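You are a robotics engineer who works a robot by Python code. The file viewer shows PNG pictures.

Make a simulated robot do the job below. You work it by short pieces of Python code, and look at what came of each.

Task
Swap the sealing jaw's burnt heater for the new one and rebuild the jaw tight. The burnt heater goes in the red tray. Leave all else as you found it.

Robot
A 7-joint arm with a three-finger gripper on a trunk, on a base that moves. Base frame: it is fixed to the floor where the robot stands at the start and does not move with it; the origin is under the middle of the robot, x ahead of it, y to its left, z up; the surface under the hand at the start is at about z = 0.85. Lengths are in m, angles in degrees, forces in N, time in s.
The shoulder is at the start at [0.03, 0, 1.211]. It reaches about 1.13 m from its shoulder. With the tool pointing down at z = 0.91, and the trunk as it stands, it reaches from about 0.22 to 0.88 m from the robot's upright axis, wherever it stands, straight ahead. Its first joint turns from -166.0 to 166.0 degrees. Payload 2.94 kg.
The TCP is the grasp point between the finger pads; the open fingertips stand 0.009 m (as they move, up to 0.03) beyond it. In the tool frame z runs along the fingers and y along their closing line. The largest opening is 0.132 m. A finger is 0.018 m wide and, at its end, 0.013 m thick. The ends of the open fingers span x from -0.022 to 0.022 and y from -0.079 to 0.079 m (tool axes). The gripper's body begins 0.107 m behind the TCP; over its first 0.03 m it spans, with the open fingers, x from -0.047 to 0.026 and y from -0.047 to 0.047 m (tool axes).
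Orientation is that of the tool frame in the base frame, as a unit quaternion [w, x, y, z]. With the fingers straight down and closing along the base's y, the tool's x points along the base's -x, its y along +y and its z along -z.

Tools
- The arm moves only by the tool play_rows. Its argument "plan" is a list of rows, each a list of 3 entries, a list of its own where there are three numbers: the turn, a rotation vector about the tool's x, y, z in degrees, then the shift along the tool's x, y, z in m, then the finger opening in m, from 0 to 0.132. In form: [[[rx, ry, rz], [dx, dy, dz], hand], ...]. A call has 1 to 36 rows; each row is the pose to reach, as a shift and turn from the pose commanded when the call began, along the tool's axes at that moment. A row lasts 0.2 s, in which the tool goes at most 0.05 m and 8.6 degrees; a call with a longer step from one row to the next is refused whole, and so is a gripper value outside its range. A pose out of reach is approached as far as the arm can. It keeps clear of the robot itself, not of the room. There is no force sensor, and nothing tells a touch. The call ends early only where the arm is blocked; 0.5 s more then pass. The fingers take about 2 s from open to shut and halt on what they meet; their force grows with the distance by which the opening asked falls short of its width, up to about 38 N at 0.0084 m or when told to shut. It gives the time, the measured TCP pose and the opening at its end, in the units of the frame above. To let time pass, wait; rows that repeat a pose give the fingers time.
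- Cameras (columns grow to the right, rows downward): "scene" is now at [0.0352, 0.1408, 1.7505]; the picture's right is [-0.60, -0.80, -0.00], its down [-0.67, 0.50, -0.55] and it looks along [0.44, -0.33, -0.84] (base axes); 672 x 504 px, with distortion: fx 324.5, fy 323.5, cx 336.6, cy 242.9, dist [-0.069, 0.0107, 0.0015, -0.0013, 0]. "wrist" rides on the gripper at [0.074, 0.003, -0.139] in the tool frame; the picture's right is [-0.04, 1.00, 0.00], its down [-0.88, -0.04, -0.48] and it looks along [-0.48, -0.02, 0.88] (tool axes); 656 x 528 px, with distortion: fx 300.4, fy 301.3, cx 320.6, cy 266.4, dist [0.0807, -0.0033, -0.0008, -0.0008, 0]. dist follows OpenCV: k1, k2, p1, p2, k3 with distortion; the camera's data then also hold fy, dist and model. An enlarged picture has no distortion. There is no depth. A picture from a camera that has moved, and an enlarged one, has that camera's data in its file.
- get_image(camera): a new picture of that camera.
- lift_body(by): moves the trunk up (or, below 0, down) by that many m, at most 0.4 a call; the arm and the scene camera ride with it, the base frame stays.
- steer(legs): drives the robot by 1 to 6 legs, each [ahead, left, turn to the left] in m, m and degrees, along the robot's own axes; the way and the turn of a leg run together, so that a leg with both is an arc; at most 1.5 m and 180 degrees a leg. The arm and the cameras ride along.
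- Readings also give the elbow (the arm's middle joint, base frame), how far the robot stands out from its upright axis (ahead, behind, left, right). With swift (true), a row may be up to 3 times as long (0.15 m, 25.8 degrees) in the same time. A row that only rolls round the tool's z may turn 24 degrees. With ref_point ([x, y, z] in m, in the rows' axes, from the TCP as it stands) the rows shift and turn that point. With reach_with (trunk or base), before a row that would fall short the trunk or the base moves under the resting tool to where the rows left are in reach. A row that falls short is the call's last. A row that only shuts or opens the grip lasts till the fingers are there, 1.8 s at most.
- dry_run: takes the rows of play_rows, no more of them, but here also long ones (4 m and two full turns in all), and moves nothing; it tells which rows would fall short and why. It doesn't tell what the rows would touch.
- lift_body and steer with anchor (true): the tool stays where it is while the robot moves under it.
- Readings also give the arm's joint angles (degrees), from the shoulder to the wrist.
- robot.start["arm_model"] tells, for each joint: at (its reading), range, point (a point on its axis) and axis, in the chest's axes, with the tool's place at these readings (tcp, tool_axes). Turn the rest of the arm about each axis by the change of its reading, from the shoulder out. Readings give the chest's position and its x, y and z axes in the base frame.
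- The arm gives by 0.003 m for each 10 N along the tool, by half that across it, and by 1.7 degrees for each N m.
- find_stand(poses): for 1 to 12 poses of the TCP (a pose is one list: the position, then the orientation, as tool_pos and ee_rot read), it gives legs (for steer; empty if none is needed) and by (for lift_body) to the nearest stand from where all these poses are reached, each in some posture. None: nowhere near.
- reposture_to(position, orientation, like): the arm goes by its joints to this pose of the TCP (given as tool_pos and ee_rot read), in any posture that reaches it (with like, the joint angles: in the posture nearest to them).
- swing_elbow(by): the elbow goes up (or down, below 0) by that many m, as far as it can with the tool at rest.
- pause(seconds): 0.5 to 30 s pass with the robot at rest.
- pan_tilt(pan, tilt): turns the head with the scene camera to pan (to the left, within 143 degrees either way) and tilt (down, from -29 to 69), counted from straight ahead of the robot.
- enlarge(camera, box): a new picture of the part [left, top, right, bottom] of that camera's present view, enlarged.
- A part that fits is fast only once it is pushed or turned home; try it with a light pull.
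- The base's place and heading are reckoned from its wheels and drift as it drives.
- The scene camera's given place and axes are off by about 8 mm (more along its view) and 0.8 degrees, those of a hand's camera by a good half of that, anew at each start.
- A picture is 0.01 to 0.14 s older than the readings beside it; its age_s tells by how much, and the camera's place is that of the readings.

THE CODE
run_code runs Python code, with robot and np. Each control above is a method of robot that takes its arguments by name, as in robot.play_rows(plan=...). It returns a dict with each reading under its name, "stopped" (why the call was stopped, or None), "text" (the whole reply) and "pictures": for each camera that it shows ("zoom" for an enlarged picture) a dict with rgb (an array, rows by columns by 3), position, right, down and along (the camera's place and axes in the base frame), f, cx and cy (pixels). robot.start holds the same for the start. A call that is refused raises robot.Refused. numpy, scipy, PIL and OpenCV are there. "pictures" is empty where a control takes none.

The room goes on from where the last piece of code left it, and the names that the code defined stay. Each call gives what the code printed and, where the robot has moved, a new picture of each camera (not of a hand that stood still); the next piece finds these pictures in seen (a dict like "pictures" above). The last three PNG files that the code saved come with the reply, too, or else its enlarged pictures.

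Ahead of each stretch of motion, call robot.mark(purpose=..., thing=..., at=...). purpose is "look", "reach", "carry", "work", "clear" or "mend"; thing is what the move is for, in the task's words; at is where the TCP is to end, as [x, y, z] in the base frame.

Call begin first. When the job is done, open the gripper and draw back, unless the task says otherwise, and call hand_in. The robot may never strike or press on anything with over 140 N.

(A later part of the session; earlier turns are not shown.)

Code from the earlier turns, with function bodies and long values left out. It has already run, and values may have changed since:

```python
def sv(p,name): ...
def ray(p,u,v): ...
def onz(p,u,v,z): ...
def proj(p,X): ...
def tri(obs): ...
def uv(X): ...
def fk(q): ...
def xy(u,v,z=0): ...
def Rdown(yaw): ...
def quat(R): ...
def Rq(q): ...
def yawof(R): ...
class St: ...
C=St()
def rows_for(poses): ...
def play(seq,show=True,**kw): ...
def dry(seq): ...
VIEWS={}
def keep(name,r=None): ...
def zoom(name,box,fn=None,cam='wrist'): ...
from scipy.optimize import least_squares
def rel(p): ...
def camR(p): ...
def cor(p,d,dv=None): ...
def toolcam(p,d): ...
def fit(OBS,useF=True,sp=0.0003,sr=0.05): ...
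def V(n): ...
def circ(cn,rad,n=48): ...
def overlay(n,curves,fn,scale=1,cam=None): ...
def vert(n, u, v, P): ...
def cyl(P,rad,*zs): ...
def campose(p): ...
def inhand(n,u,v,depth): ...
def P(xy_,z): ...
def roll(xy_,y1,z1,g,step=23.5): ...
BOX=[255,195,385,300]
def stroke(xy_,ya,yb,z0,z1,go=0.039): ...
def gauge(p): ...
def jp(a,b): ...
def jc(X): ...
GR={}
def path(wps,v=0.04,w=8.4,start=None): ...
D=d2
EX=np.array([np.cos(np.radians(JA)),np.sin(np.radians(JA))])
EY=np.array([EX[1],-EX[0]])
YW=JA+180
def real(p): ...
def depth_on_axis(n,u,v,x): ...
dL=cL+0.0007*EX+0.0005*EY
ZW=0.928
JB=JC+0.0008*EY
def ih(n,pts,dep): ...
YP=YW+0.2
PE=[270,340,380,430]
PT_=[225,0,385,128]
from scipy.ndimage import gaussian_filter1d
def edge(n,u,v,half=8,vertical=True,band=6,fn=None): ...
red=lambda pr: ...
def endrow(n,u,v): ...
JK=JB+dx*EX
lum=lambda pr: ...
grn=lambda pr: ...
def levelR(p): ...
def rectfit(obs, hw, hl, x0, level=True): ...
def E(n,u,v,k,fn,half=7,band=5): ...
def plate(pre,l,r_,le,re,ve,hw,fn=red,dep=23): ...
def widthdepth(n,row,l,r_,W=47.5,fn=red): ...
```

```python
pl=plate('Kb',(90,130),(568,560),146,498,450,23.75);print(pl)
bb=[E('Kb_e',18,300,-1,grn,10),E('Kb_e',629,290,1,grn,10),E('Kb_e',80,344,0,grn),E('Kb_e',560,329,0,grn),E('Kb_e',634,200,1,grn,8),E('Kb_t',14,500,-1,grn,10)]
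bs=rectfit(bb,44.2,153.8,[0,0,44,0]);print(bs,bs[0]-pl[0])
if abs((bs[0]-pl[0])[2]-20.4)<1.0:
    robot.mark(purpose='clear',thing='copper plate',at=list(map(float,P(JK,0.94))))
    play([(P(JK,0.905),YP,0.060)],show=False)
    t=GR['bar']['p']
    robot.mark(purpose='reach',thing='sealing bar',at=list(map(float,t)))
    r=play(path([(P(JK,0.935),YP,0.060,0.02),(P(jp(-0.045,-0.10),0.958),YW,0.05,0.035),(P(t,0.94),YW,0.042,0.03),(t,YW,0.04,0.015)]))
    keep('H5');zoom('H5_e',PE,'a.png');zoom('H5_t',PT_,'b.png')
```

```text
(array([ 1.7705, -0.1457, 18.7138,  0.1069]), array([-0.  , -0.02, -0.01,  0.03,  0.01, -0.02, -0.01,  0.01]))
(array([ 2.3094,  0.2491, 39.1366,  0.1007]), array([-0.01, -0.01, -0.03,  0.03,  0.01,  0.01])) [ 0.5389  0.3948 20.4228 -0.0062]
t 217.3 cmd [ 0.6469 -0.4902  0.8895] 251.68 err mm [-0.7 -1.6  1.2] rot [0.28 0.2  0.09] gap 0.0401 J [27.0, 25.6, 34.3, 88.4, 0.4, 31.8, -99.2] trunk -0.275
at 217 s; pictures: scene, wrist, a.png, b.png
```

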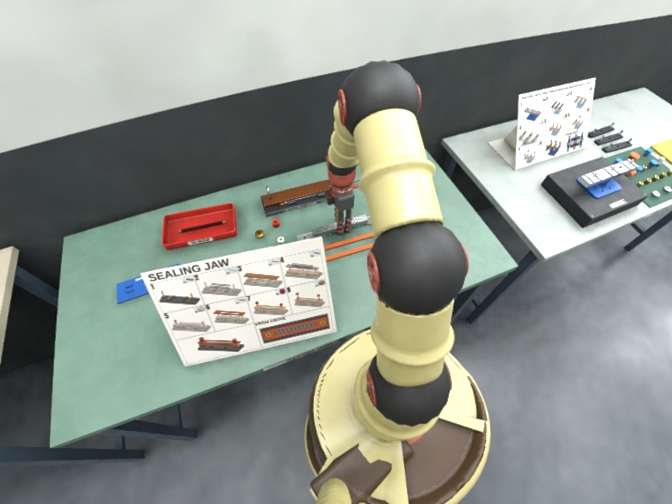

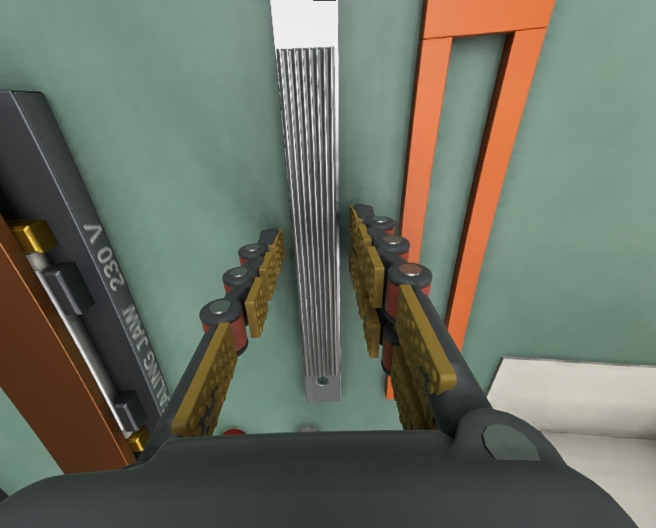

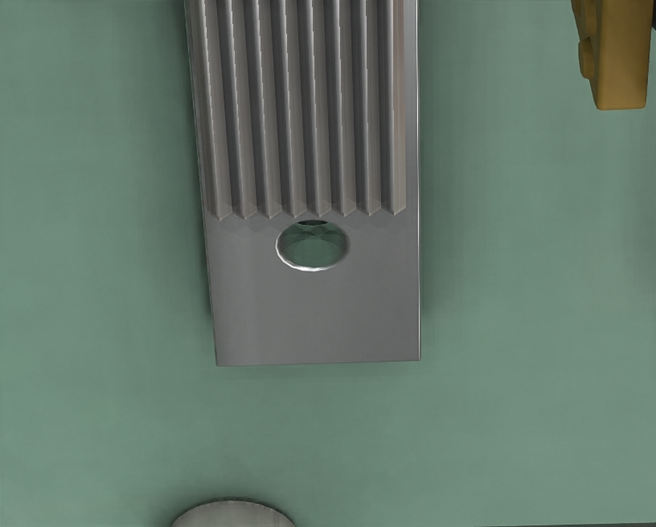

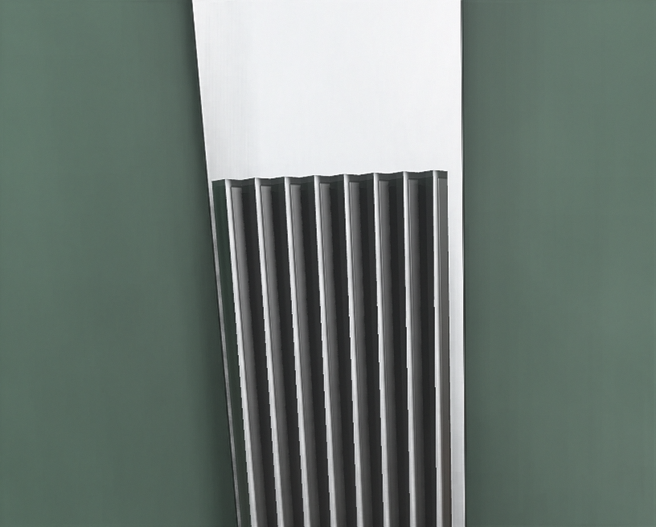

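```python
r=play([(t,YW,0.0)])
zoom('H6_e',PE);zoom('H6_t',PT_)
def barfit(pre,dz=0):
    # flange edges and far end; plus the rib's near end for the lengthwise place
    ob=[E(pre+'_t',197,30,-1,lum,9),E(pre+'_t',466,30,1,lum,9),E(pre+'_t',204,120,-1,lum,9),E(pre+'_t',467,120,1,lum,9),E(pre+'_e',214,330,-1,grn,8),E(pre+'_e',422,330,1,grn,8),E(pre+'_e',250,366,0,grn,10),E(pre+'_e',390,363,0,grn,10)]
    return rectfit(ob,14.8,149.5,[0,0,33,0])
def holec(n,u,v,ru=36,rv=25):
    return n,u,v
for n in ['H1','H3','H6']: print(n,barfit(n),edge(n+'_t',330,166,14,False,30,lum),edge(n+'_e',315,272,10,False,3,lum))
```

```text
t 218.3 cmd [ 0.6469 -0.4902  0.8895] 251.68 err mm [-0.7 -1.6  1.4] rot [ 0.28  0.2  -0.07] gap 0.0241 J [27.0, 25.5, 34.3, 88.5, 0.4, 31.7, -99.2] trunk -0.275
H1 (array([-2.5145, -0.2986, 34.6927,  0.2287]), array([ 0.09, -0.1 ,  0.09, -0.07, -0.17,  0.17, -0.04,  0.04])) (330, np.float64(161.11110425985805)) (315, np.float64(281.45462381614044))
H3 (array([-3.7605, -0.46  , 35.6969,  0.2066]), array([-0.  ,  0.03,  0.  , -0.03,  0.  , -0.  , -0.06,  0.06])) (330, np.float64(161.10012927720172)) (315, np.float64(269.9220992140872))
H6 (array([-3.5629, -0.2975, 36.1712,  0.1137]), array([ 0.08, -0.06,  0.08, -0.11, -0.16,  0.16, -0.01,  0.01])) (330, np.float64(174.6241935708863)) (315, np.float64(265.29061247815514))
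at 218 s; pictures: scene, wrist, 315_zoom.png, 316_zoom.png
```

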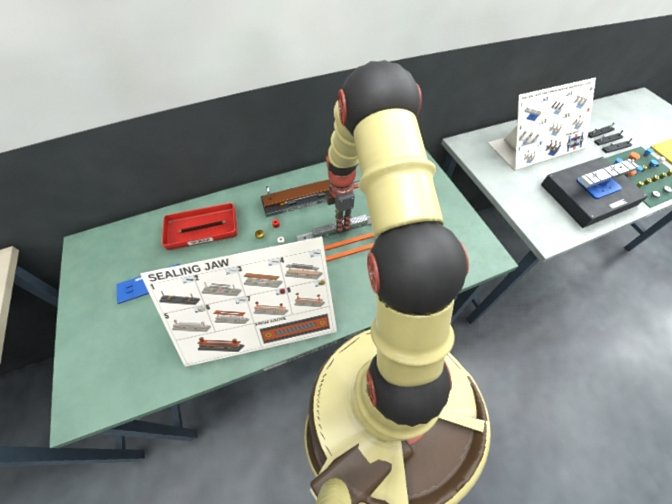

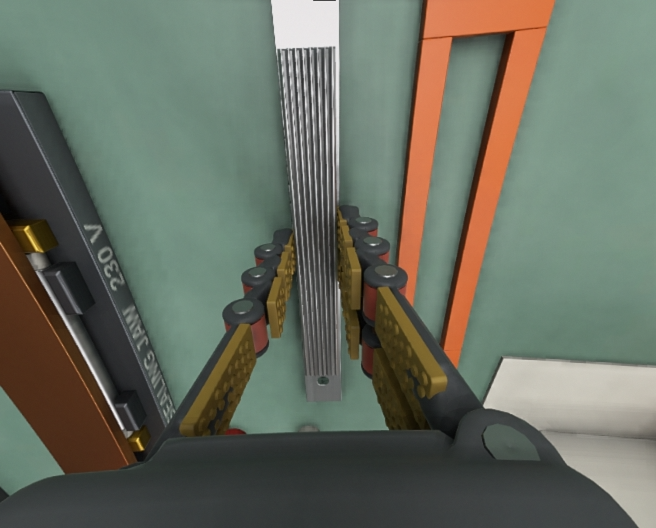

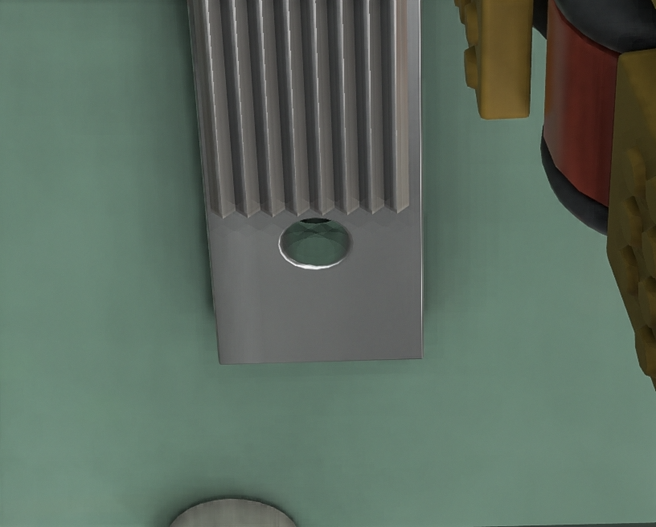

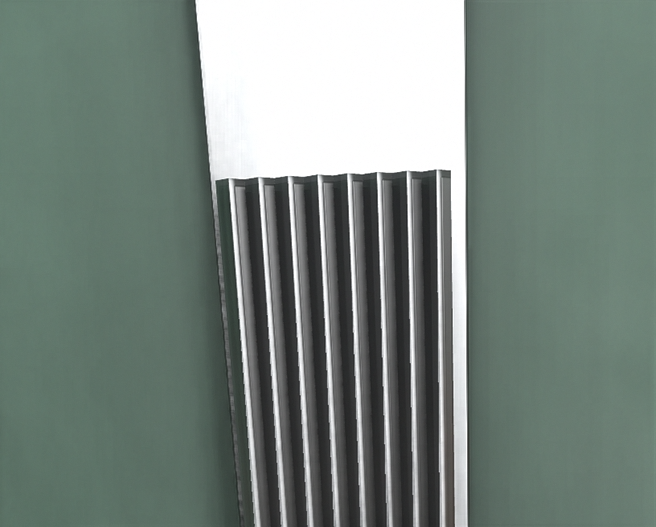

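```python
xr1=inhand('H1_t',330,161.1,0.0115)[0];xr6=inhand('H6_t',330,174.6,0.0130)[0];print(xr1,xr6)
JH=JB+(xr6-xr1)*EX
robot.mark(purpose='carry',thing='sealing bar',at=list(map(float,P(JH,0.929))))
r=play(path([(P(t,0.91),YW,0,0.012),(P(jp(-0.065,-0.14),0.985),YW,0,0.03),(P(jp(-0.025,-0.05),1.01),YP,0,0.03),(P(JH,1.01),YP,0,0.025),(P(JH,0.997),YP,0,0.01)]))
PC=[270,290,380,379]
keep('H7');zoom('H7_t',PT_,'b.png');zoom('H7_c',PC,'c.png');zoom('H7_e',PE);sv(VIEWS['H1_t'],'a.png')
```

```text
0.09289127372654775 0.09196779809001714
t 221.3 cmd [ 0.8371 -0.4752  0.997 ] 251.88 err mm [ 0.1 -1.3  0.4] rot [ 0.12  0.23 -0.18] gap 0.0241 J [19.1, 40.4, 19.3, 63.2, 0.1, 56.9, -91.0] trunk -0.275
at 221 s; pictures: scene, wrist, b.png, c.png, a.png
```

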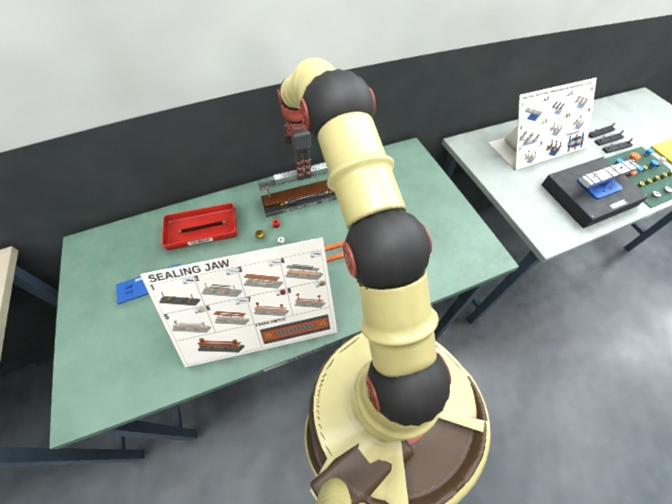

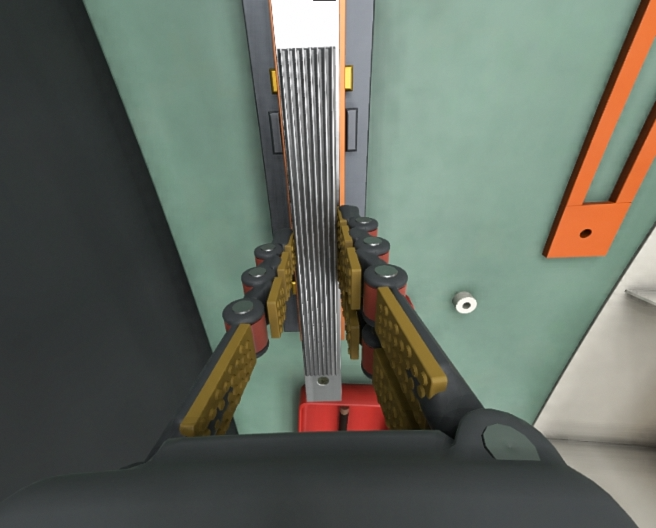

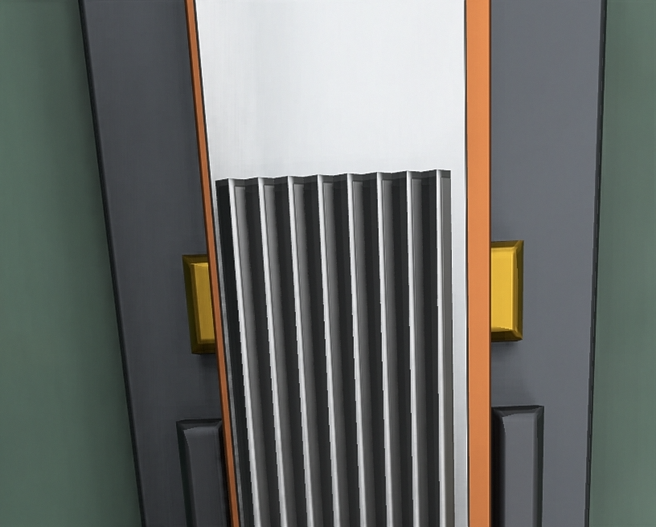

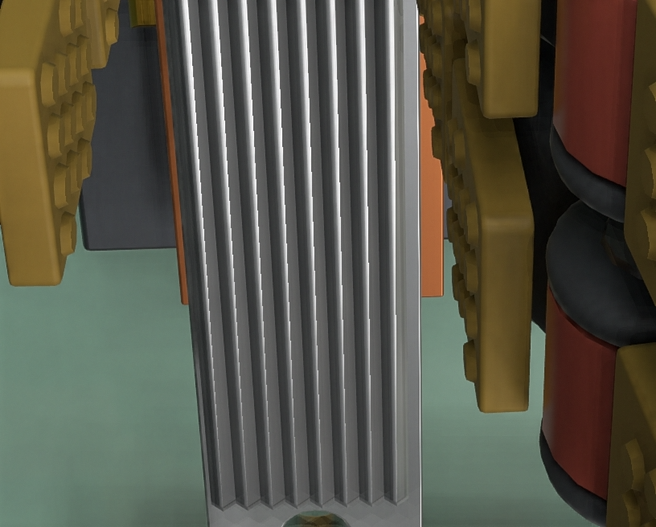

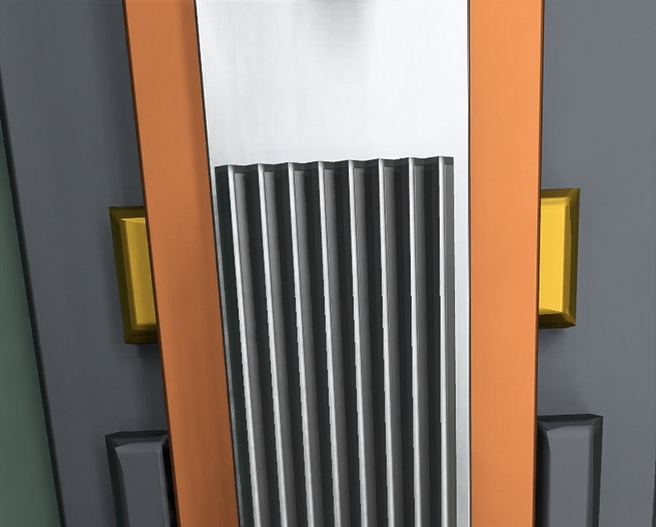

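```python
def lev(n,q,dep):
    a,d=ray(toolcam(VIEWS[n],D),*q);L=levelR(VIEWS[n]);a=L@a;d=L@d;return (a+d*(dep/1e3-a[2])/d[2])*1e3
yel=lambda pr:(pr[:,0]+pr[:,1]-2*pr[:,2])/(pr.sum(1)+20)
b1=[E('H1_t',10,200,-1,grn,6) if 0 else E('H1_t',21,270,-1,grn),E('H1_t',44,480,-1,grn),E('H1_e',36,200,-1,grn),E('H1_e',90,233,0,grn),E('H1_e',520,221,0,grn)]
b0=[E('H0_t',14,270,-1,grn,10),E('H0_t',38,480,-1,grn,10),E('H0_e',44,200,-1,grn),E('H0_e',607,190,1,grn),E('H0_e',90,235,0,grn),E('H0_e',560,219,0,grn)]
B0=rectfit(b0,44.2,153.8,[0,0,60,0]);print('H0',B0)
B1=rectfit(b1,44.2,153.8,[0,0,60,0]);print('H1',B1)
b7=[E('H7_t',82,30,-1,grn),E('H7_t',606,30,1,grn),E('H7_t',131,450,-1,grn),E('H7_t',591,450,1,grn),E('H7_c',83,225,-1,grn,5,3),E('H7_c',130,249,0,grn)]
B7=rectfit(b7,44.2,153.8,[0,0,128,0]);print('H7',B7)
for n,B,qs,rib in [('H0_t',B0,[(555,190),(125,211)],(330,163,12)),('H1_t',B0,[(558,189),(126,206)],(330,161,12)),('H7_t',B7,[(507,241),(194,255)],(330,174.6,13.3))]:
    xs=[lev(n,edge(n,*q,8,False,5,yel),B[0][2]-10)[0] for q in qs]
    xr=lev(n,edge(n,rib[0],rib[1],10,False,30,lum),rib[2])[0];print(n,xs,xr,np.mean(xs)-xr)
for n in ['H0','H1','H7']:
    dep=34.3 if n=='H7' else 33
    o=-6 if n=='H0' else 0
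    a=[edge(n+'_t',197+o,30,7,True,5,lum),edge(n+'_t',467+o,30,7,True,5,lum)]
    o=9 if n=='H0' else 0
    b=[edge(n+'_e',214+o,330,6,True,5,lum),edge(n+'_e',422+o,330,6,True,5,lum)]
    A=np.array([lev(n+'_t',q,dep) for q in a]);Bq=np.array([lev(n+'_e',q,dep) for q in b]);print(n,A[:,1],A.mean(0)[:2],Bq[:,1],Bq.mean(0)[:2])
```

```text
H0 (array([-0.039 , -0.6699, 61.1087, -0.3779]), array([ 0.98, -1.15,  0.19, -0.03,  0.11, -0.11]))
H1 (array([ 228.0819,   49.1094, -139.8944,    0.1311]), array([ 0., -0.,  0., -0., -0.]))
H7 (array([ -0.0744,  -0.4478, 129.0357,   0.0696]), array([-0.01, -0.02,  0.02,  0.02, -0.01,  0.  ]))
H0_t [np.float64(93.58132572343968), np.float64(93.38895876351062)] 92.59473653191024 0.8904057115648953
H1_t [np.float64(93.65373854423412), np.float64(93.87022259989041)] 92.83288778161617 0.9290927904461057
H7_t [np.float64(93.89612110438732), np.float64(93.93579904969597)] 91.97288332048272 1.9430767565589235
H0 [-15.0244  14.1055] [107.036   -0.4595] [-14.5832  14.9856] [-142.5605    0.2012]
H1 [-14.3862  14.7389] [107.0309   0.1764] [-15.6993  13.5462] [-142.4294   -1.0766]
H7 [-14.6209  14.4949] [107.5281  -0.063 ] [-15.0136  14.1986] [-143.1394   -0.4075]
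at 221 s; pictures: none, as the robot has not moved
```

```python
JH=JH-0.0010*EX+0.0003*EY
r=play([(P(JH,0.995),YP,0),(P(JH,0.9935),YP,0)])
def barcheck(pre,dv=0,gw=0):
    zoom(pre+'_t',PT_,'a.png');zoom(pre+'_c',PC,'b.png');zoom(pre+'_e',PE,'c.png')
    b=[E(pre+'_t',82-gw,30,-1,grn,10),E(pre+'_t',606+gw,30,1,grn,10),E(pre+'_t',131-gw,450,-1,grn,10),E(pre+'_t',591+gw,450,1,grn,10),E(pre+'_c',130,249+dv,0,grn,14)]
    b.append(E(pre+'_c',84-gw/3,int(b[-1][2])-14,-1,grn,7,3))
    B=rectfit(b,44.2,153.8,[0,0,128,0]);n=pre+'_t'
    xs=[lev(n,edge(n,*q,14,False,5,yel),B[0][2]-10)[0] for q in [(507+gw/2,243),(196-gw/2,257)]]
    xr=lev(n,edge(n,330,174.6,10,False,30,lum),13.3)[0]
    print(B,'dx',np.mean(xs)-xr-0.9,'dy',B[0][1]+0.21-0.1,'dth',B[0][3]-0.08,'gap',B[0][2]-82-41.3,'rib',xr)
barcheck('H8',18,4)
```

```text
t 222.1 cmd [ 0.8371 -0.4762  0.9935] 251.88 err mm [ 0.4 -2.2 -0.8] rot [ 0.12  0.23 -0.18] gap 0.0241 J [19.2, 40.7, 19.4, 63.1, 0.1, 56.6, -91.1] trunk -0.275
(array([ -1.2398,   0.0201, 125.5132,   0.0473]), array([-0.02,  0.  ,  0.02, -0.  ,  0.  , -0.  ])) dx -0.19295506831863352 dy 0.13008532135459228 dth -0.03270029418954739 gap 2.213176925396624 rib 91.97875808636266
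at 222 s; pictures: scene, wrist, a.png, b.png, c.png
```

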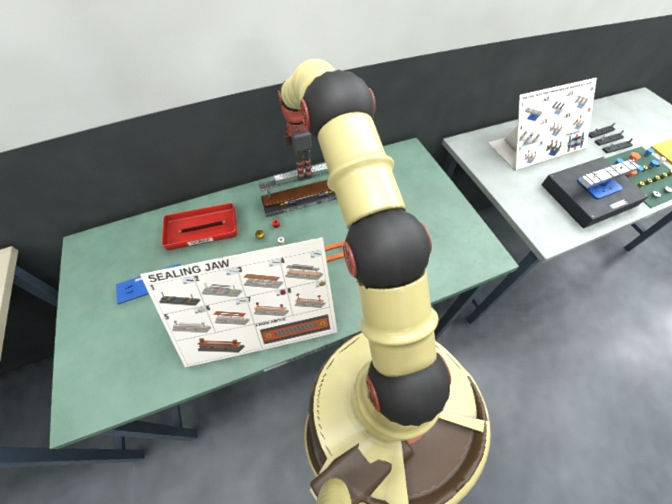

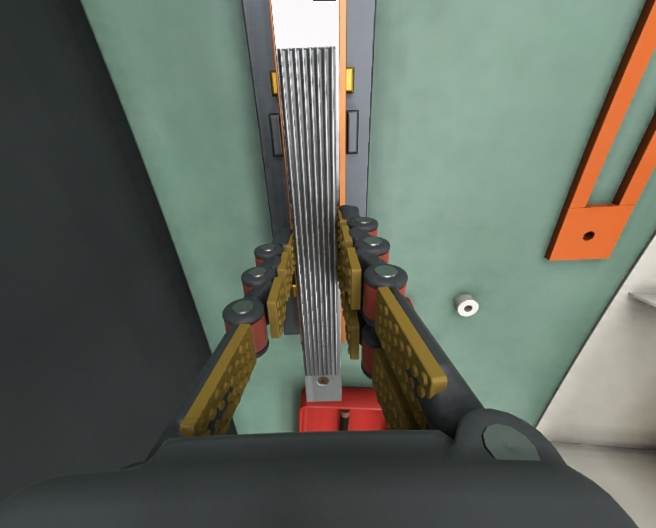

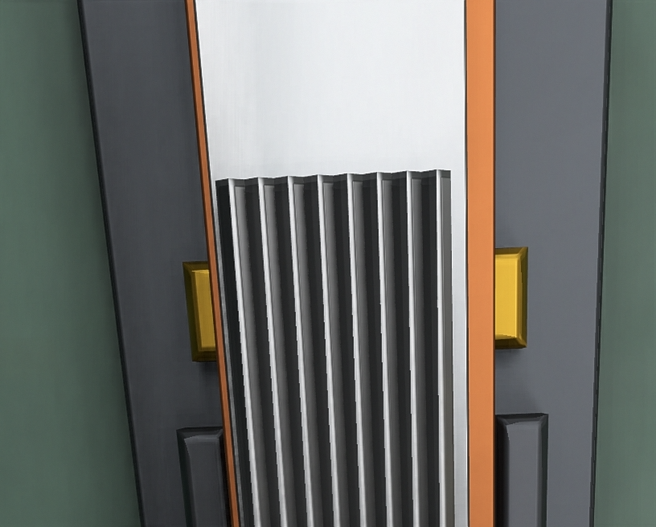

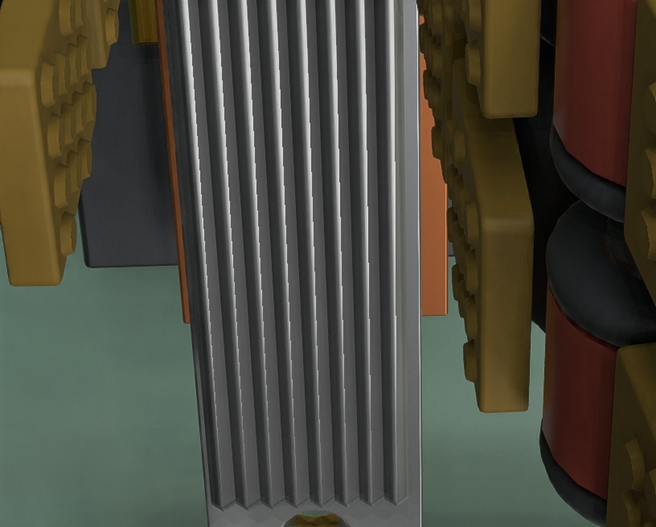

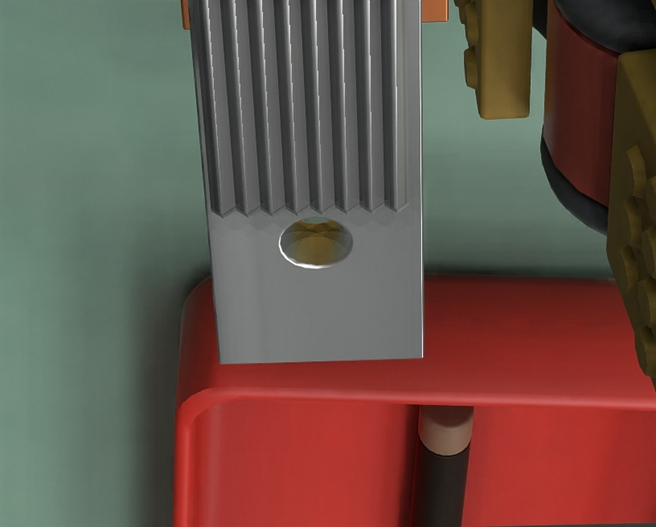

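```python
def zerr():
    p=zoom('tmp',PE);return (real(p)[0][2]-C.p[2])*1e3
def lower(xy_,zs,yaw,g,feat=None,v=0.0045):
    f0=feat() if feat else 0
    for z in zs:
        n=int(np.ceil((C.p[2]-z)/v-1e-6));z0=C.p[2]
        play([(P(xy_,z0+(z-z0)*k/n),yaw,g) for k in range(1,n+1)],show=False)
        e=zerr();f=feat() if feat else 0
        print('z',z,'err',round(e,1),'feat',round(f-f0,1),'gap',C.last['finger_gap'])
        if e>2.8 or abs(f-f0)>6: return False
    return True
def featbar():
    zoom('tmp',PE);return edge('tmp',250,363,16,False,8,grn)[1]
ok=lower(JH,[0.9775,0.9635],YP,0,None)
zoom('H9_e',PE,'a.png');zoom('H9_t',PT_,'b.png');print(ok)
```

```text
z 0.9775 err 0.1 feat 0 gap 0.0241
z 0.9635 err 0.8 feat 0 gap 0.0241
True
at 225 s; pictures: scene, wrist, a.png, b.png
```

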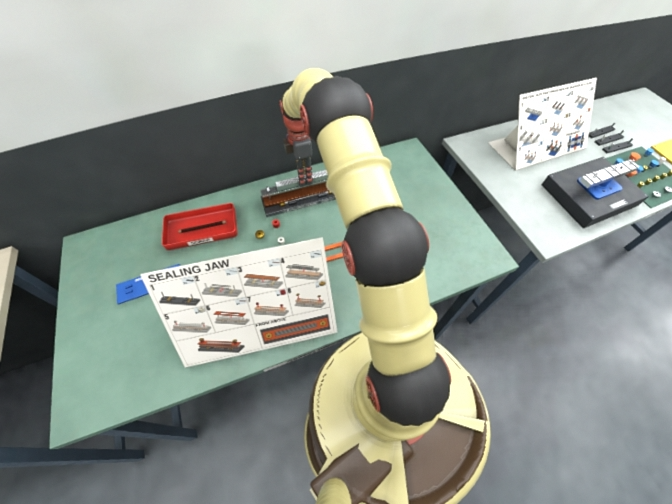

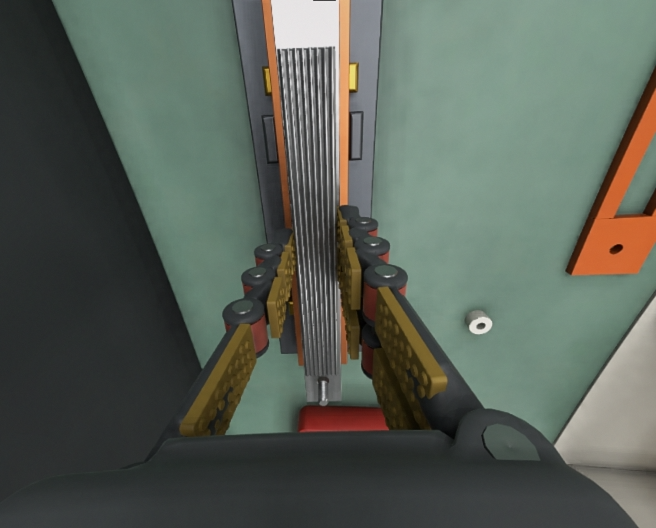

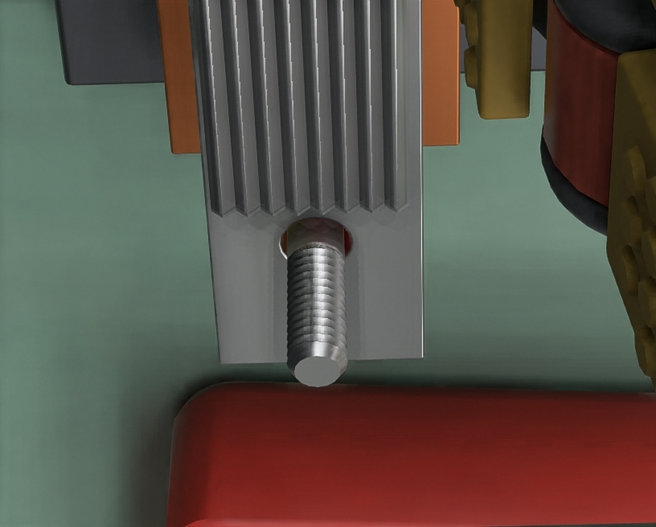

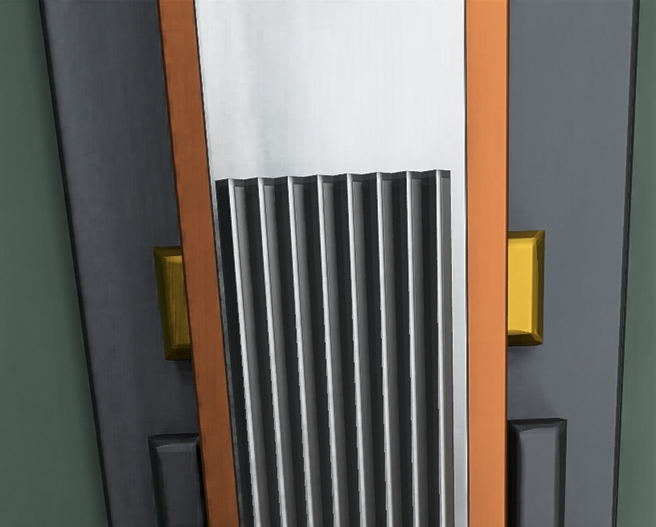

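```python
ok=lower(JH,[0.946,0.9288],YP,0,None,v=0.005)
zoom('Ha_e',PE,'a.png');zoom('Ha_t',PT_,'b.png');print(ok)
```

```text
z 0.946 err 0.7 feat 0 gap 0.0241
z 0.9288 err 1.4 feat 0 gap 0.0241
True
at 227 s; pictures: scene, wrist, a.png, b.png
```

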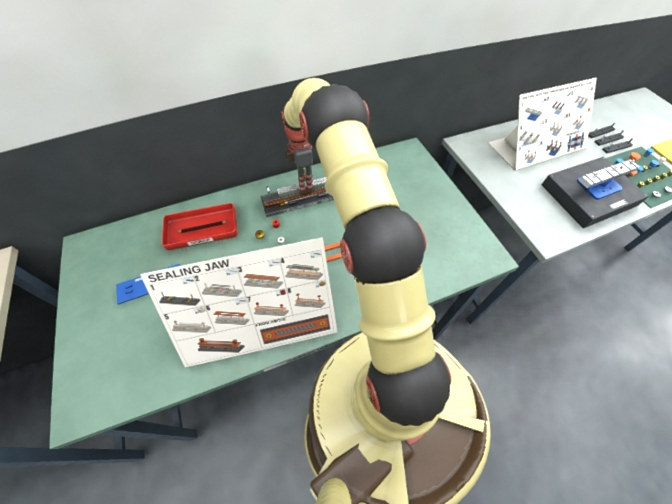

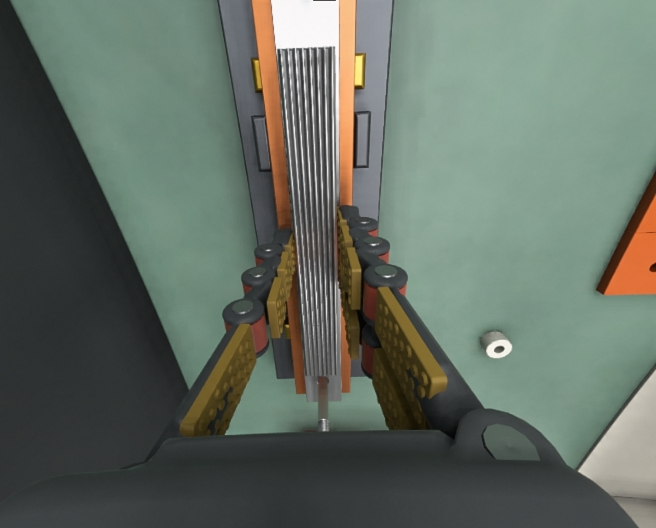

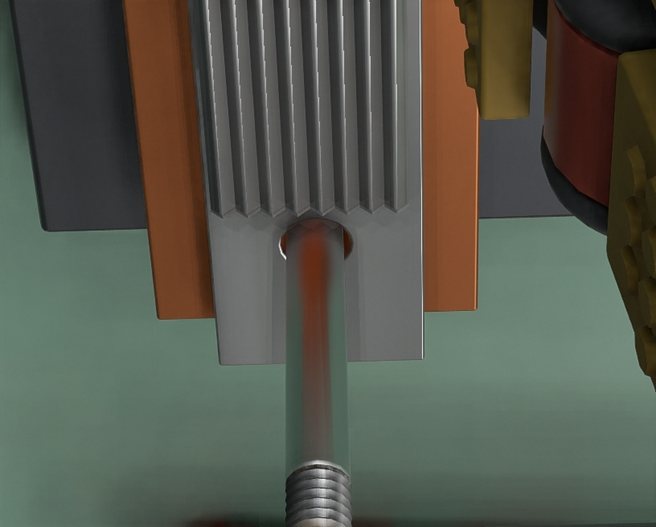

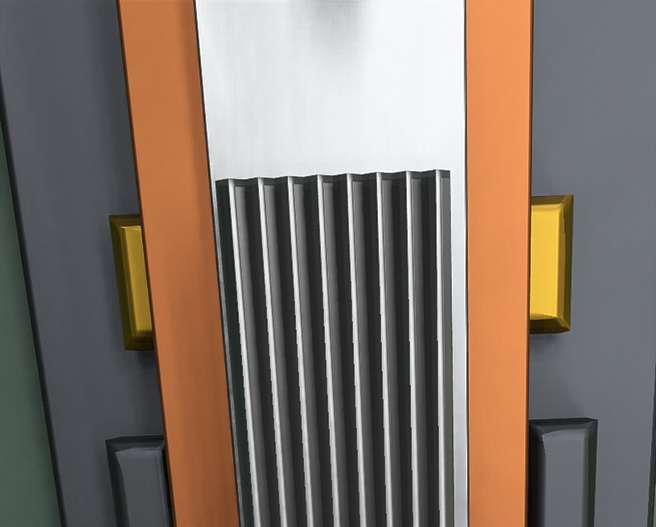

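```python
robot.mark(purpose='clear',thing='sealing bar',at=list(map(float,P(JH,0.96))))
play([(P(JH,0.9292),YP,0.04)]*2,show=False)
t=GR['whL']['p']
robot.mark(purpose='reach',thing='left white spacer',at=list(map(float,t)))
gw=0.016
r=play(path([(P(JH,0.962),YP,0.04,0.022),(P(jp(0.07,-0.10),0.955),YW,0.037),(P(t,0.91),YW,0.035,0.03),(t,YW,0.035,0.013)])+[(t,YW,gw)])
zoom('W8_z',BOX,'a.png')
robot.mark(purpose='carry',thing='left white spacer',at=list(map(float,P(dL,ZW))))
r=play(path([(P(t,0.91),YW,gw,0.02),(P(jp(0.127,-0.07),1.015),YW,gw),(P(dL,1.035),YW,gw,0.03),(P(dL,1.025),YW,gw,0.012)]))
SB=[245,130,385,243]
keep('W9');zoom('W9_z',BOX,'b.png');zoom('W9_s',SB,'c.png')
```

```text
t 232.3 cmd [ 0.725  -0.3022  0.881 ] 251.68 err mm [ 2.1 -2.   0.8] rot [-0.11  0.35  0.18] gap 0.0204 J [6.7, 28.6, 33.8, 84.4, -0.1, 33.1, -78.5] trunk -0.275
t 234.8 cmd [ 0.8765 -0.3553  1.025 ] 251.68 err mm [ 2.8 -1.8  0.4] rot [-0.04  0.25  0.18] gap 0.0204 J [9.5, 41.0, 17.7, 60.4, -0.1, 60.8, -81.3] trunk -0.275
at 235 s; pictures: scene, wrist, a.png, b.png, c.png
```

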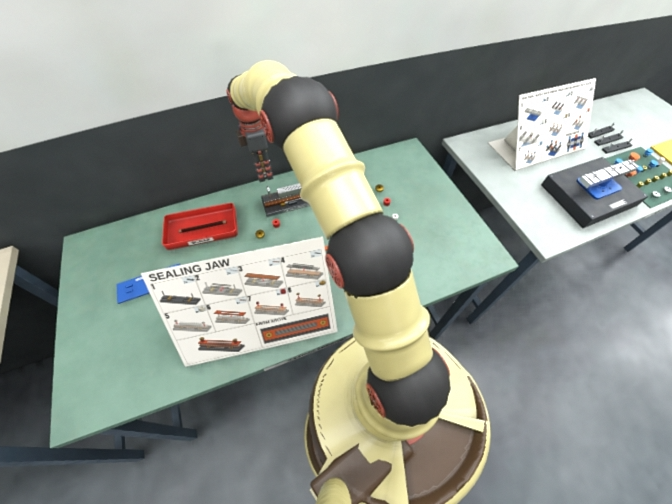

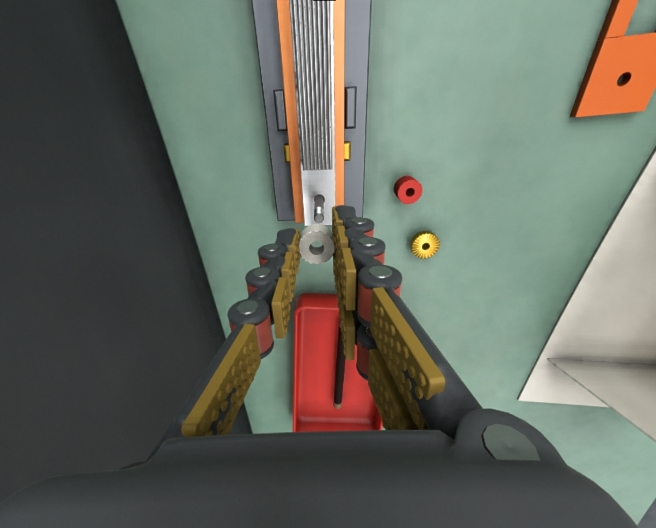

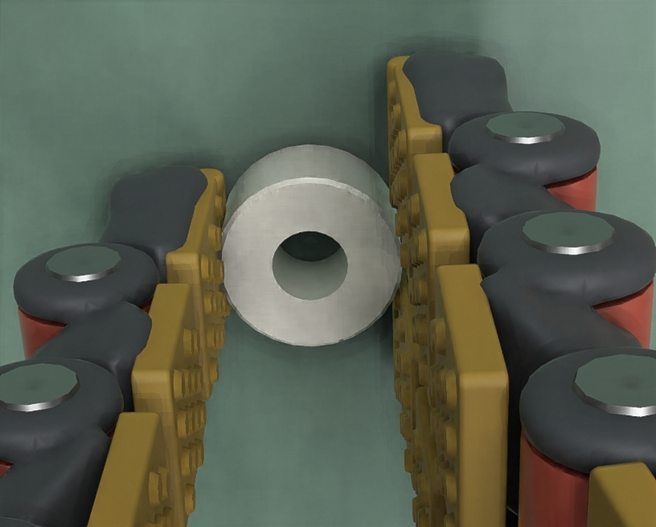

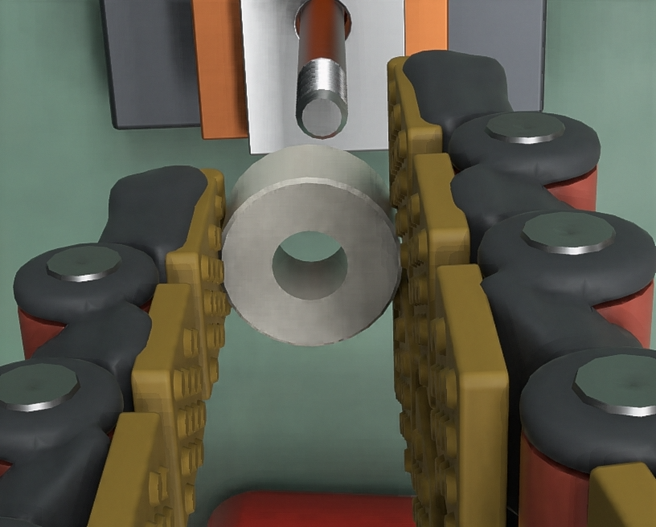

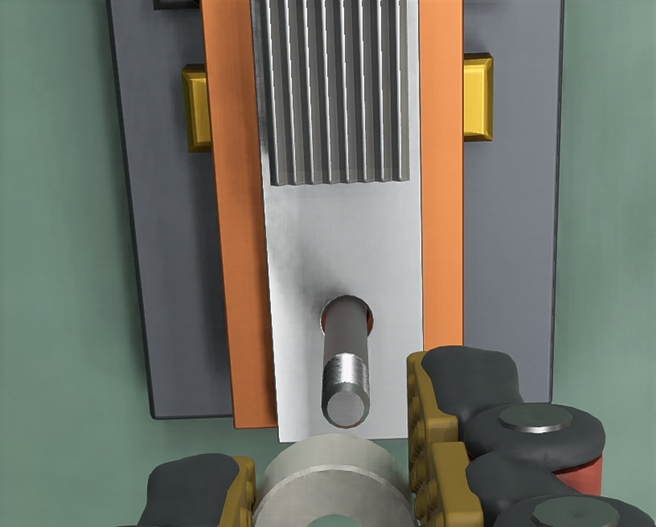

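```python
def basedepth(n,pts):
    ob=[E(n,u,v,k,grn,9) for u,v,k in pts]
    def res(x):
        return [lev(n,(u,v),x[1])[1]-x[0]-np.radians(x[2])*lev(n,(u,v),x[1])[0]-k*44.2 for _,u,v,k in ob]
    s_=least_squares(res,[0,140,0]);return s_.x,np.round(s_.fun,2)
bd=basedepth('W9_s',[(110,40,-1),(564,40,1),(143,360,-1),(555,320,1)]);print(bd)
print('W1',basedepth('W1_z',[(45,40,-1),(565,40,1),(81,340,-1),(558,240,1)]))
tip=lev('W9_z',(322,118),bd[0][1]-82);hole=lev('W9_z',(310,265.5),20.8)
print(tip,hole,tip-hole, 'bar hole',lev('W9_s',(346.5,319.5),bd[0][1]-27.8))
print('W2',lev('W2_z',(308.5,456),-20.7),lev('W2_z',(310,270),20.6),'W5',lev('W5_z',(313,456),-20.7),lev('W5_z',(310,267),20.6))
print('R1',lev('R1_z',(307,357),0.5),lev('R1_z',(310.5,299),14),'R2',lev('R2_z',(302,353),0.5),lev('R2_z',(309,299),14))
```

```text
(array([  1.3406, 159.3797,   0.5275]), array([ 0.18, -0.21, -0.18,  0.2 ]))
W1 (array([ -0.8615, 133.4136,   0.6287]), array([ 0.12, -0.18, -0.12,  0.18]))
[-1.807   1.2539 77.3797] [-0.1851 -0.0461 20.8   ] [-1.6219  1.3    56.5797] bar hole [ -2.2481   1.3239 131.5797]
W2 [ -0.5691   0.1817 -20.7   ] [-0.6856 -0.1363 20.6   ] W5 [ -0.4884   0.4819 -20.7   ] [-0.4023 -0.0042 20.6   ]
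R1 [-1.4634 -0.2669  0.5   ] [-1.2227 -0.0344 14.    ] R2 [-0.9708 -0.771   0.5   ] [-1.2396 -0.2352 14.    ]
at 235 s; pictures: none, as the robot has not moved
```

```python
wl=dL+0.0014*EX-0.0013*EY
r=play(path([(P(wl,0.995),YW,gw,0.015),(P(wl,0.9845),YW,gw,0.008)]))
keep('Wa');zoom('Wa_s',SB,'c.png');zoom('Wa_z',BOX,'b.png')
```

```text
t 236.2 cmd [ 0.8757 -0.3536  0.9845] 251.68 err mm [ 2.7 -1.7  0.4] rot [-0.11  0.35  0.18] gap 0.0204 J [9.3, 42.8, 19.2, 60.6, -0.1, 57.3, -81.1] trunk -0.275
at 236 s; pictures: scene, wrist, c.png, b.png
```

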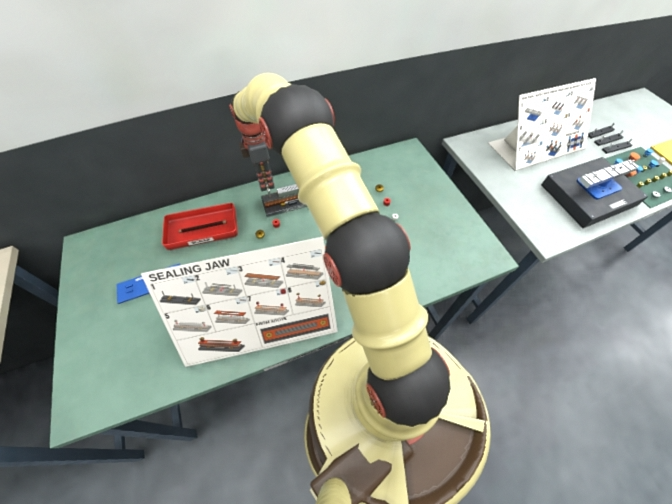

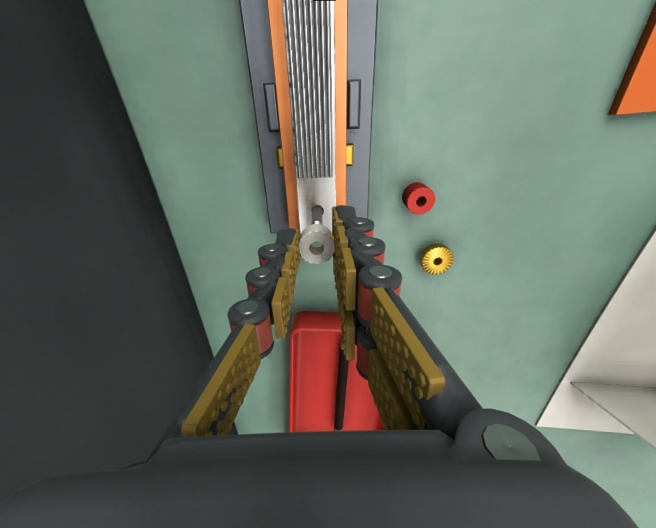

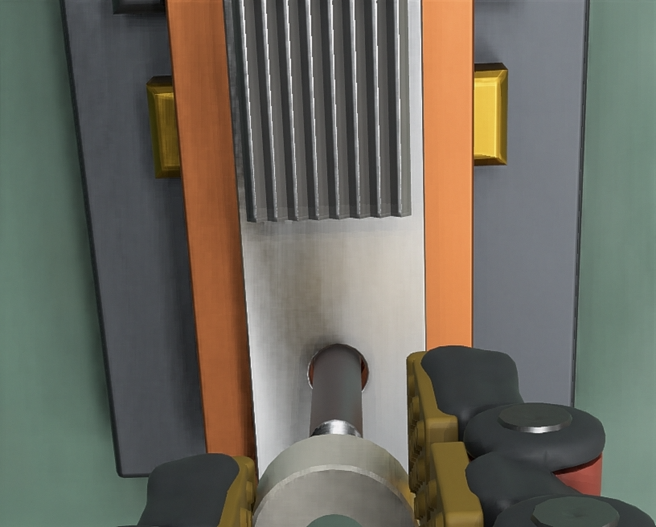

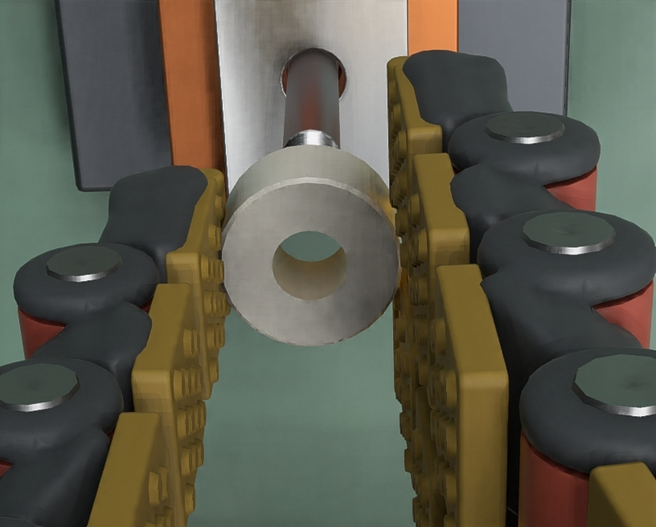

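```python
bd=basedepth('Wa_s',[(65,40,-1),(589,40,1),(106,380,-1),(578,320,1)]);print(bd)
f=lev('Wa_s',(338.5,371),bd[0][1]-27.8);print(f,'tip est',f[:2]+[0.45,-0.07],'hole',hole)
if np.linalg.norm(f[:2]+[0.45,-0.07]-hole[:2])<0.55:
    def feath(): 
        zoom('tmp',BOX);return edge('tmp',310,182,12,False,6,lum)[1]
    ok=lower(wl,[0.963,0.946,0.9282],YW,gw,None,v=0.0055);print(ok)
    zoom('Wb_z',BOX,'a.png')
```

```text
(array([ -0.0027, 117.6172,   0.1006]), array([-0.01,  0.01,  0.01, -0.01]))
[ 0.7216  0.1602 89.8172] tip est [1.1716 0.0902] hole [-0.1851 -0.0461 20.8   ]
at 236 s; pictures: none, as the robot has not moved
```

```python
def brassx(n,qs,dep): return [round(lev(n,edge(n,*q,7,False,4,yel),dep)[0],2) for q in qs]
for dep in (159.4,158.1):
    print(dep,brassx('W9_s',[(478,54),(195,65)],dep-10),brassx('W9_s',[(478,141),(200,152)],dep-10),lev('W9_z',(322,118),dep-82),lev('W9_s',(346.5,319.5),dep-27.8))
print('now',brassx('Wa_s',[(490,63),(160,76)],107.6),brassx('Wa_s',[(490,165),(167,178)],107.6))
print('W1',brassx('W1_z',[(468,77),(140,90)],122),lev('W1_z',(307.5,406),50))
for pts in ([(110,40,-1),(564,40,1),(124,180,-1),(560,180,1)],[(124,180,-1),(560,180,1),(143,360,-1),(555,320,1)]): print(basedepth('W9_s',pts))
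print([E('W9_s',u,v,k,grn,9) for u,v,k in [(110,40,-1),(564,40,1),(143,360,-1),(555,320,1)]])
```

```text
159.4 [np.float64(42.59), np.float64(42.37)] [np.float64(27.33), np.float64(27.37)] [-1.814   1.2536 77.4   ] [ -2.2538   1.3236 131.6   ]
158.1 [np.float64(42.73), np.float64(42.51)] [np.float64(27.53), np.float64(27.58)] [-1.3657  1.2727 76.1   ] [ -1.8927   1.3386 130.3   ]
now [np.float64(45.26), np.float64(45.09)] [np.float64(30.07), np.float64(30.13)]
W1 [np.float64(27.63), np.float64(27.54)] [-1.3372 -0.8386 50.    ]
(array([  1.6677, 160.8474,   0.0831]), array([-0.01,  0.01,  0.01, -0.01]))
(array([  1.428 , 159.4656,   0.9161]), array([ 0.16, -0.21, -0.16,  0.21]))
[('W9_s', np.float64(114.30528574052096), 40, -1), ('W9_s', np.float64(562.9370527387512), 40, 1), ('W9_s', np.float64(144.84997447090691), 360, -1), ('W9_s', np.float64(554.3656632345464), 320, 1)]
at 236 s; pictures: none, as the robot has not moved
```

```python
wl=wl-0.0012*EX
r=play([(P(wl,0.984),YW,gw)]*2)
def pix(n,X):
    L=levelR(VIEWS[n]);return proj(toolcam(VIEWS[n],D),L.T@(np.array(X,float)/1e3))[0]
def outer(n,u,v,k,half=12,band=4):
    # first non-green step coming from outside
    im=VIEWS[n]['rgb'].astype(float);u=int(round(u));v=int(round(v))
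    pr=im[v-band:v+band+1,u-half-6:u+half+7].mean(0)
    if k>0: pr=pr[::-1]
    ref=pr[:5].mean(0);d=np.linalg.norm(pr-ref,axis=1)/np.linalg.norm(ref)
    i=np.argmax(d>0.22);i=i-1+(0.22-d[i-1])/(d[i]-d[i-1])
    return (n,(u-half-6+i) if k<0 else (u+half+6-i),v,k)
def studL(n,zc):
    dep=(zc-0.8669)*1e3
    ob=[outer(n,*pix(n,[x,k*44.2,dep]),k) for x in (48,5) for k in (-1,1)]
    s_=least_squares(lambda x:[lev(n,(u,v),x[1])[1]-x[0]-np.radians(x[2])*lev(n,(u,v),x[1])[0]-k*44.2 for _,u,v,k in ob],[0,dep,0])
    y,dep,th=s_.x
    xs=[lev(n,edge(n,*pix(n,[29,y+k*27.2,dep-10]),14,False,3,yel),dep-10)[0] for k in (-1,1)]
    return np.array([np.mean(xs)-28.9,y,dep-82]),np.round(s_.fun,2),np.round(xs,2)
zoom('Wc_s',SB,'a.png')
print(studL('W9_s',1.025),studL('Wa_s',0.9845),studL('Wc_s',0.984),sep='\n')
```

```text
t 236.7 cmd [ 0.8753 -0.3547  0.984 ] 251.68 err mm [ 2.7 -0.9 -1.1] rot [-0.04  0.25  0.18] gap 0.0204 J [9.3, 42.9, 19.2, 60.6, -0.1, 57.2, -81.1] trunk -0.275
(array([-0.0377,  0.063 , 67.7892]), array([ 0.03, -0.03, -0.03,  0.03]), array([28.87, 28.85]))
(array([ 1.9471, -0.7214, 31.3154]), array([ 0.07, -0.07, -0.07,  0.07]), array([30.88, 30.81]))
(array([ 0.8805, -1.2151, 31.8602]), array([ 0.1, -0.1, -0.1,  0.1]), array([29.8 , 29.76]))
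at 237 s; pictures: scene, wrist, a.png
```

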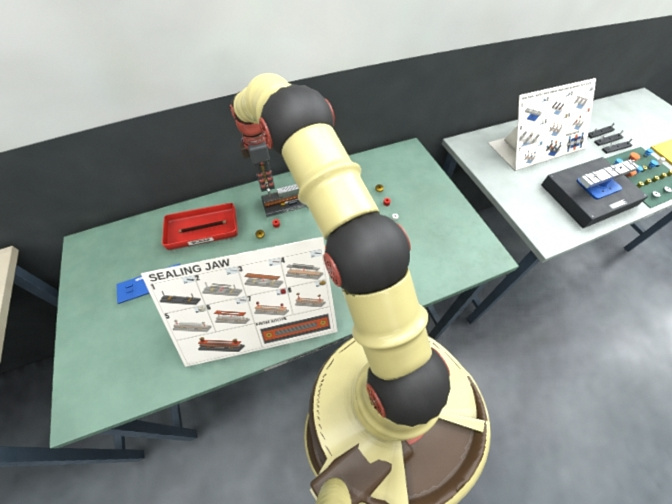

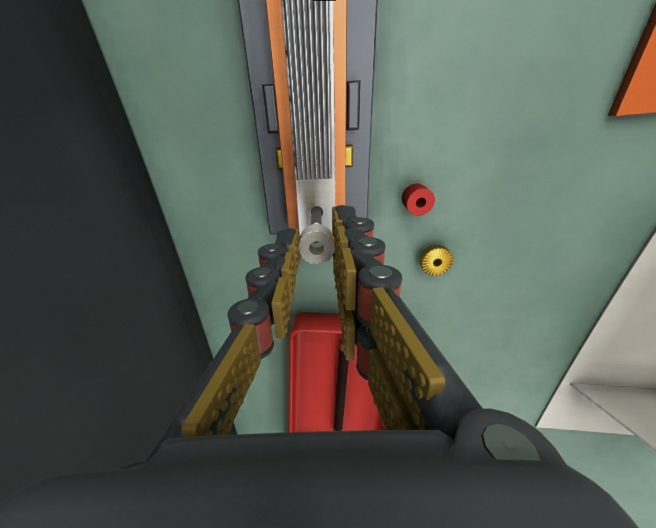

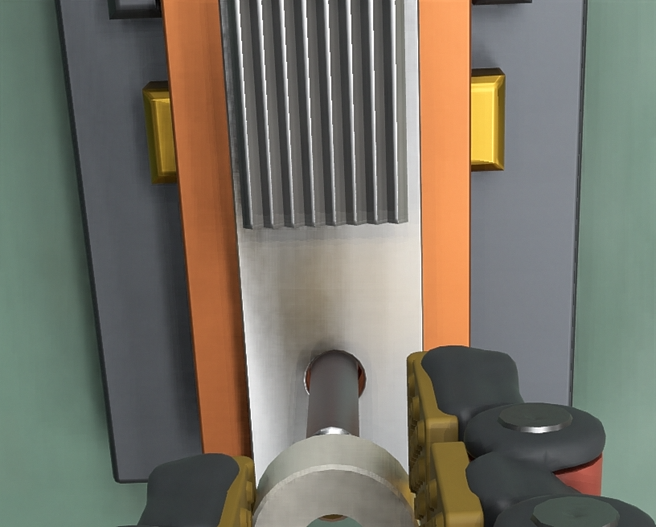

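```python
def outer(n,u,v,k,half=14,band=5):
    im=VIEWS[n]['rgb'].astype(float);u=int(round(u));v=int(round(v))
    pr=grn(im[v-band:v+band+1,u-half-3:u+half+4].mean(0))
    g=gaussian_filter1d(pr,1.0,order=1)*k
    j=3+np.argmax(g[3:-3]);o=0.5*(g[j-1]-g[j+1])/(g[j-1]-2*g[j]+g[j+1])
    return (n,u-half-3+j+o,v,k)
print(studL('W9_s',1.025),studL('Wa_s',0.9845),studL('Wc_s',0.984),sep='\n')
ok=lower(wl,[0.963,0.946,0.9282],YW,gw,None,v=0.0055);print(ok)
zoom('Wb_z',BOX,'a.png')
```

```text
(array([-1.3068,  1.2828, 75.8657]), array([-0.01,  0.01,  0.01, -0.01]), array([27.62, 27.57]))
(array([ 1.1915, -0.049 , 35.6044]), array([ 0.02, -0.02, -0.02,  0.02]), array([30.12, 30.07]))
(array([ 0.3883, -0.6643, 34.5806]), array([-0.01,  0.01,  0.01, -0.01]), array([29.3 , 29.27]))
z 0.963 err 0.5 feat 0 gap 0.0204
z 0.946 err 0.1 feat 0 gap 0.0204
z 0.9282 err 1.6 feat 0 gap 0.0204
True
at 240 s; pictures: scene, wrist, a.png
```

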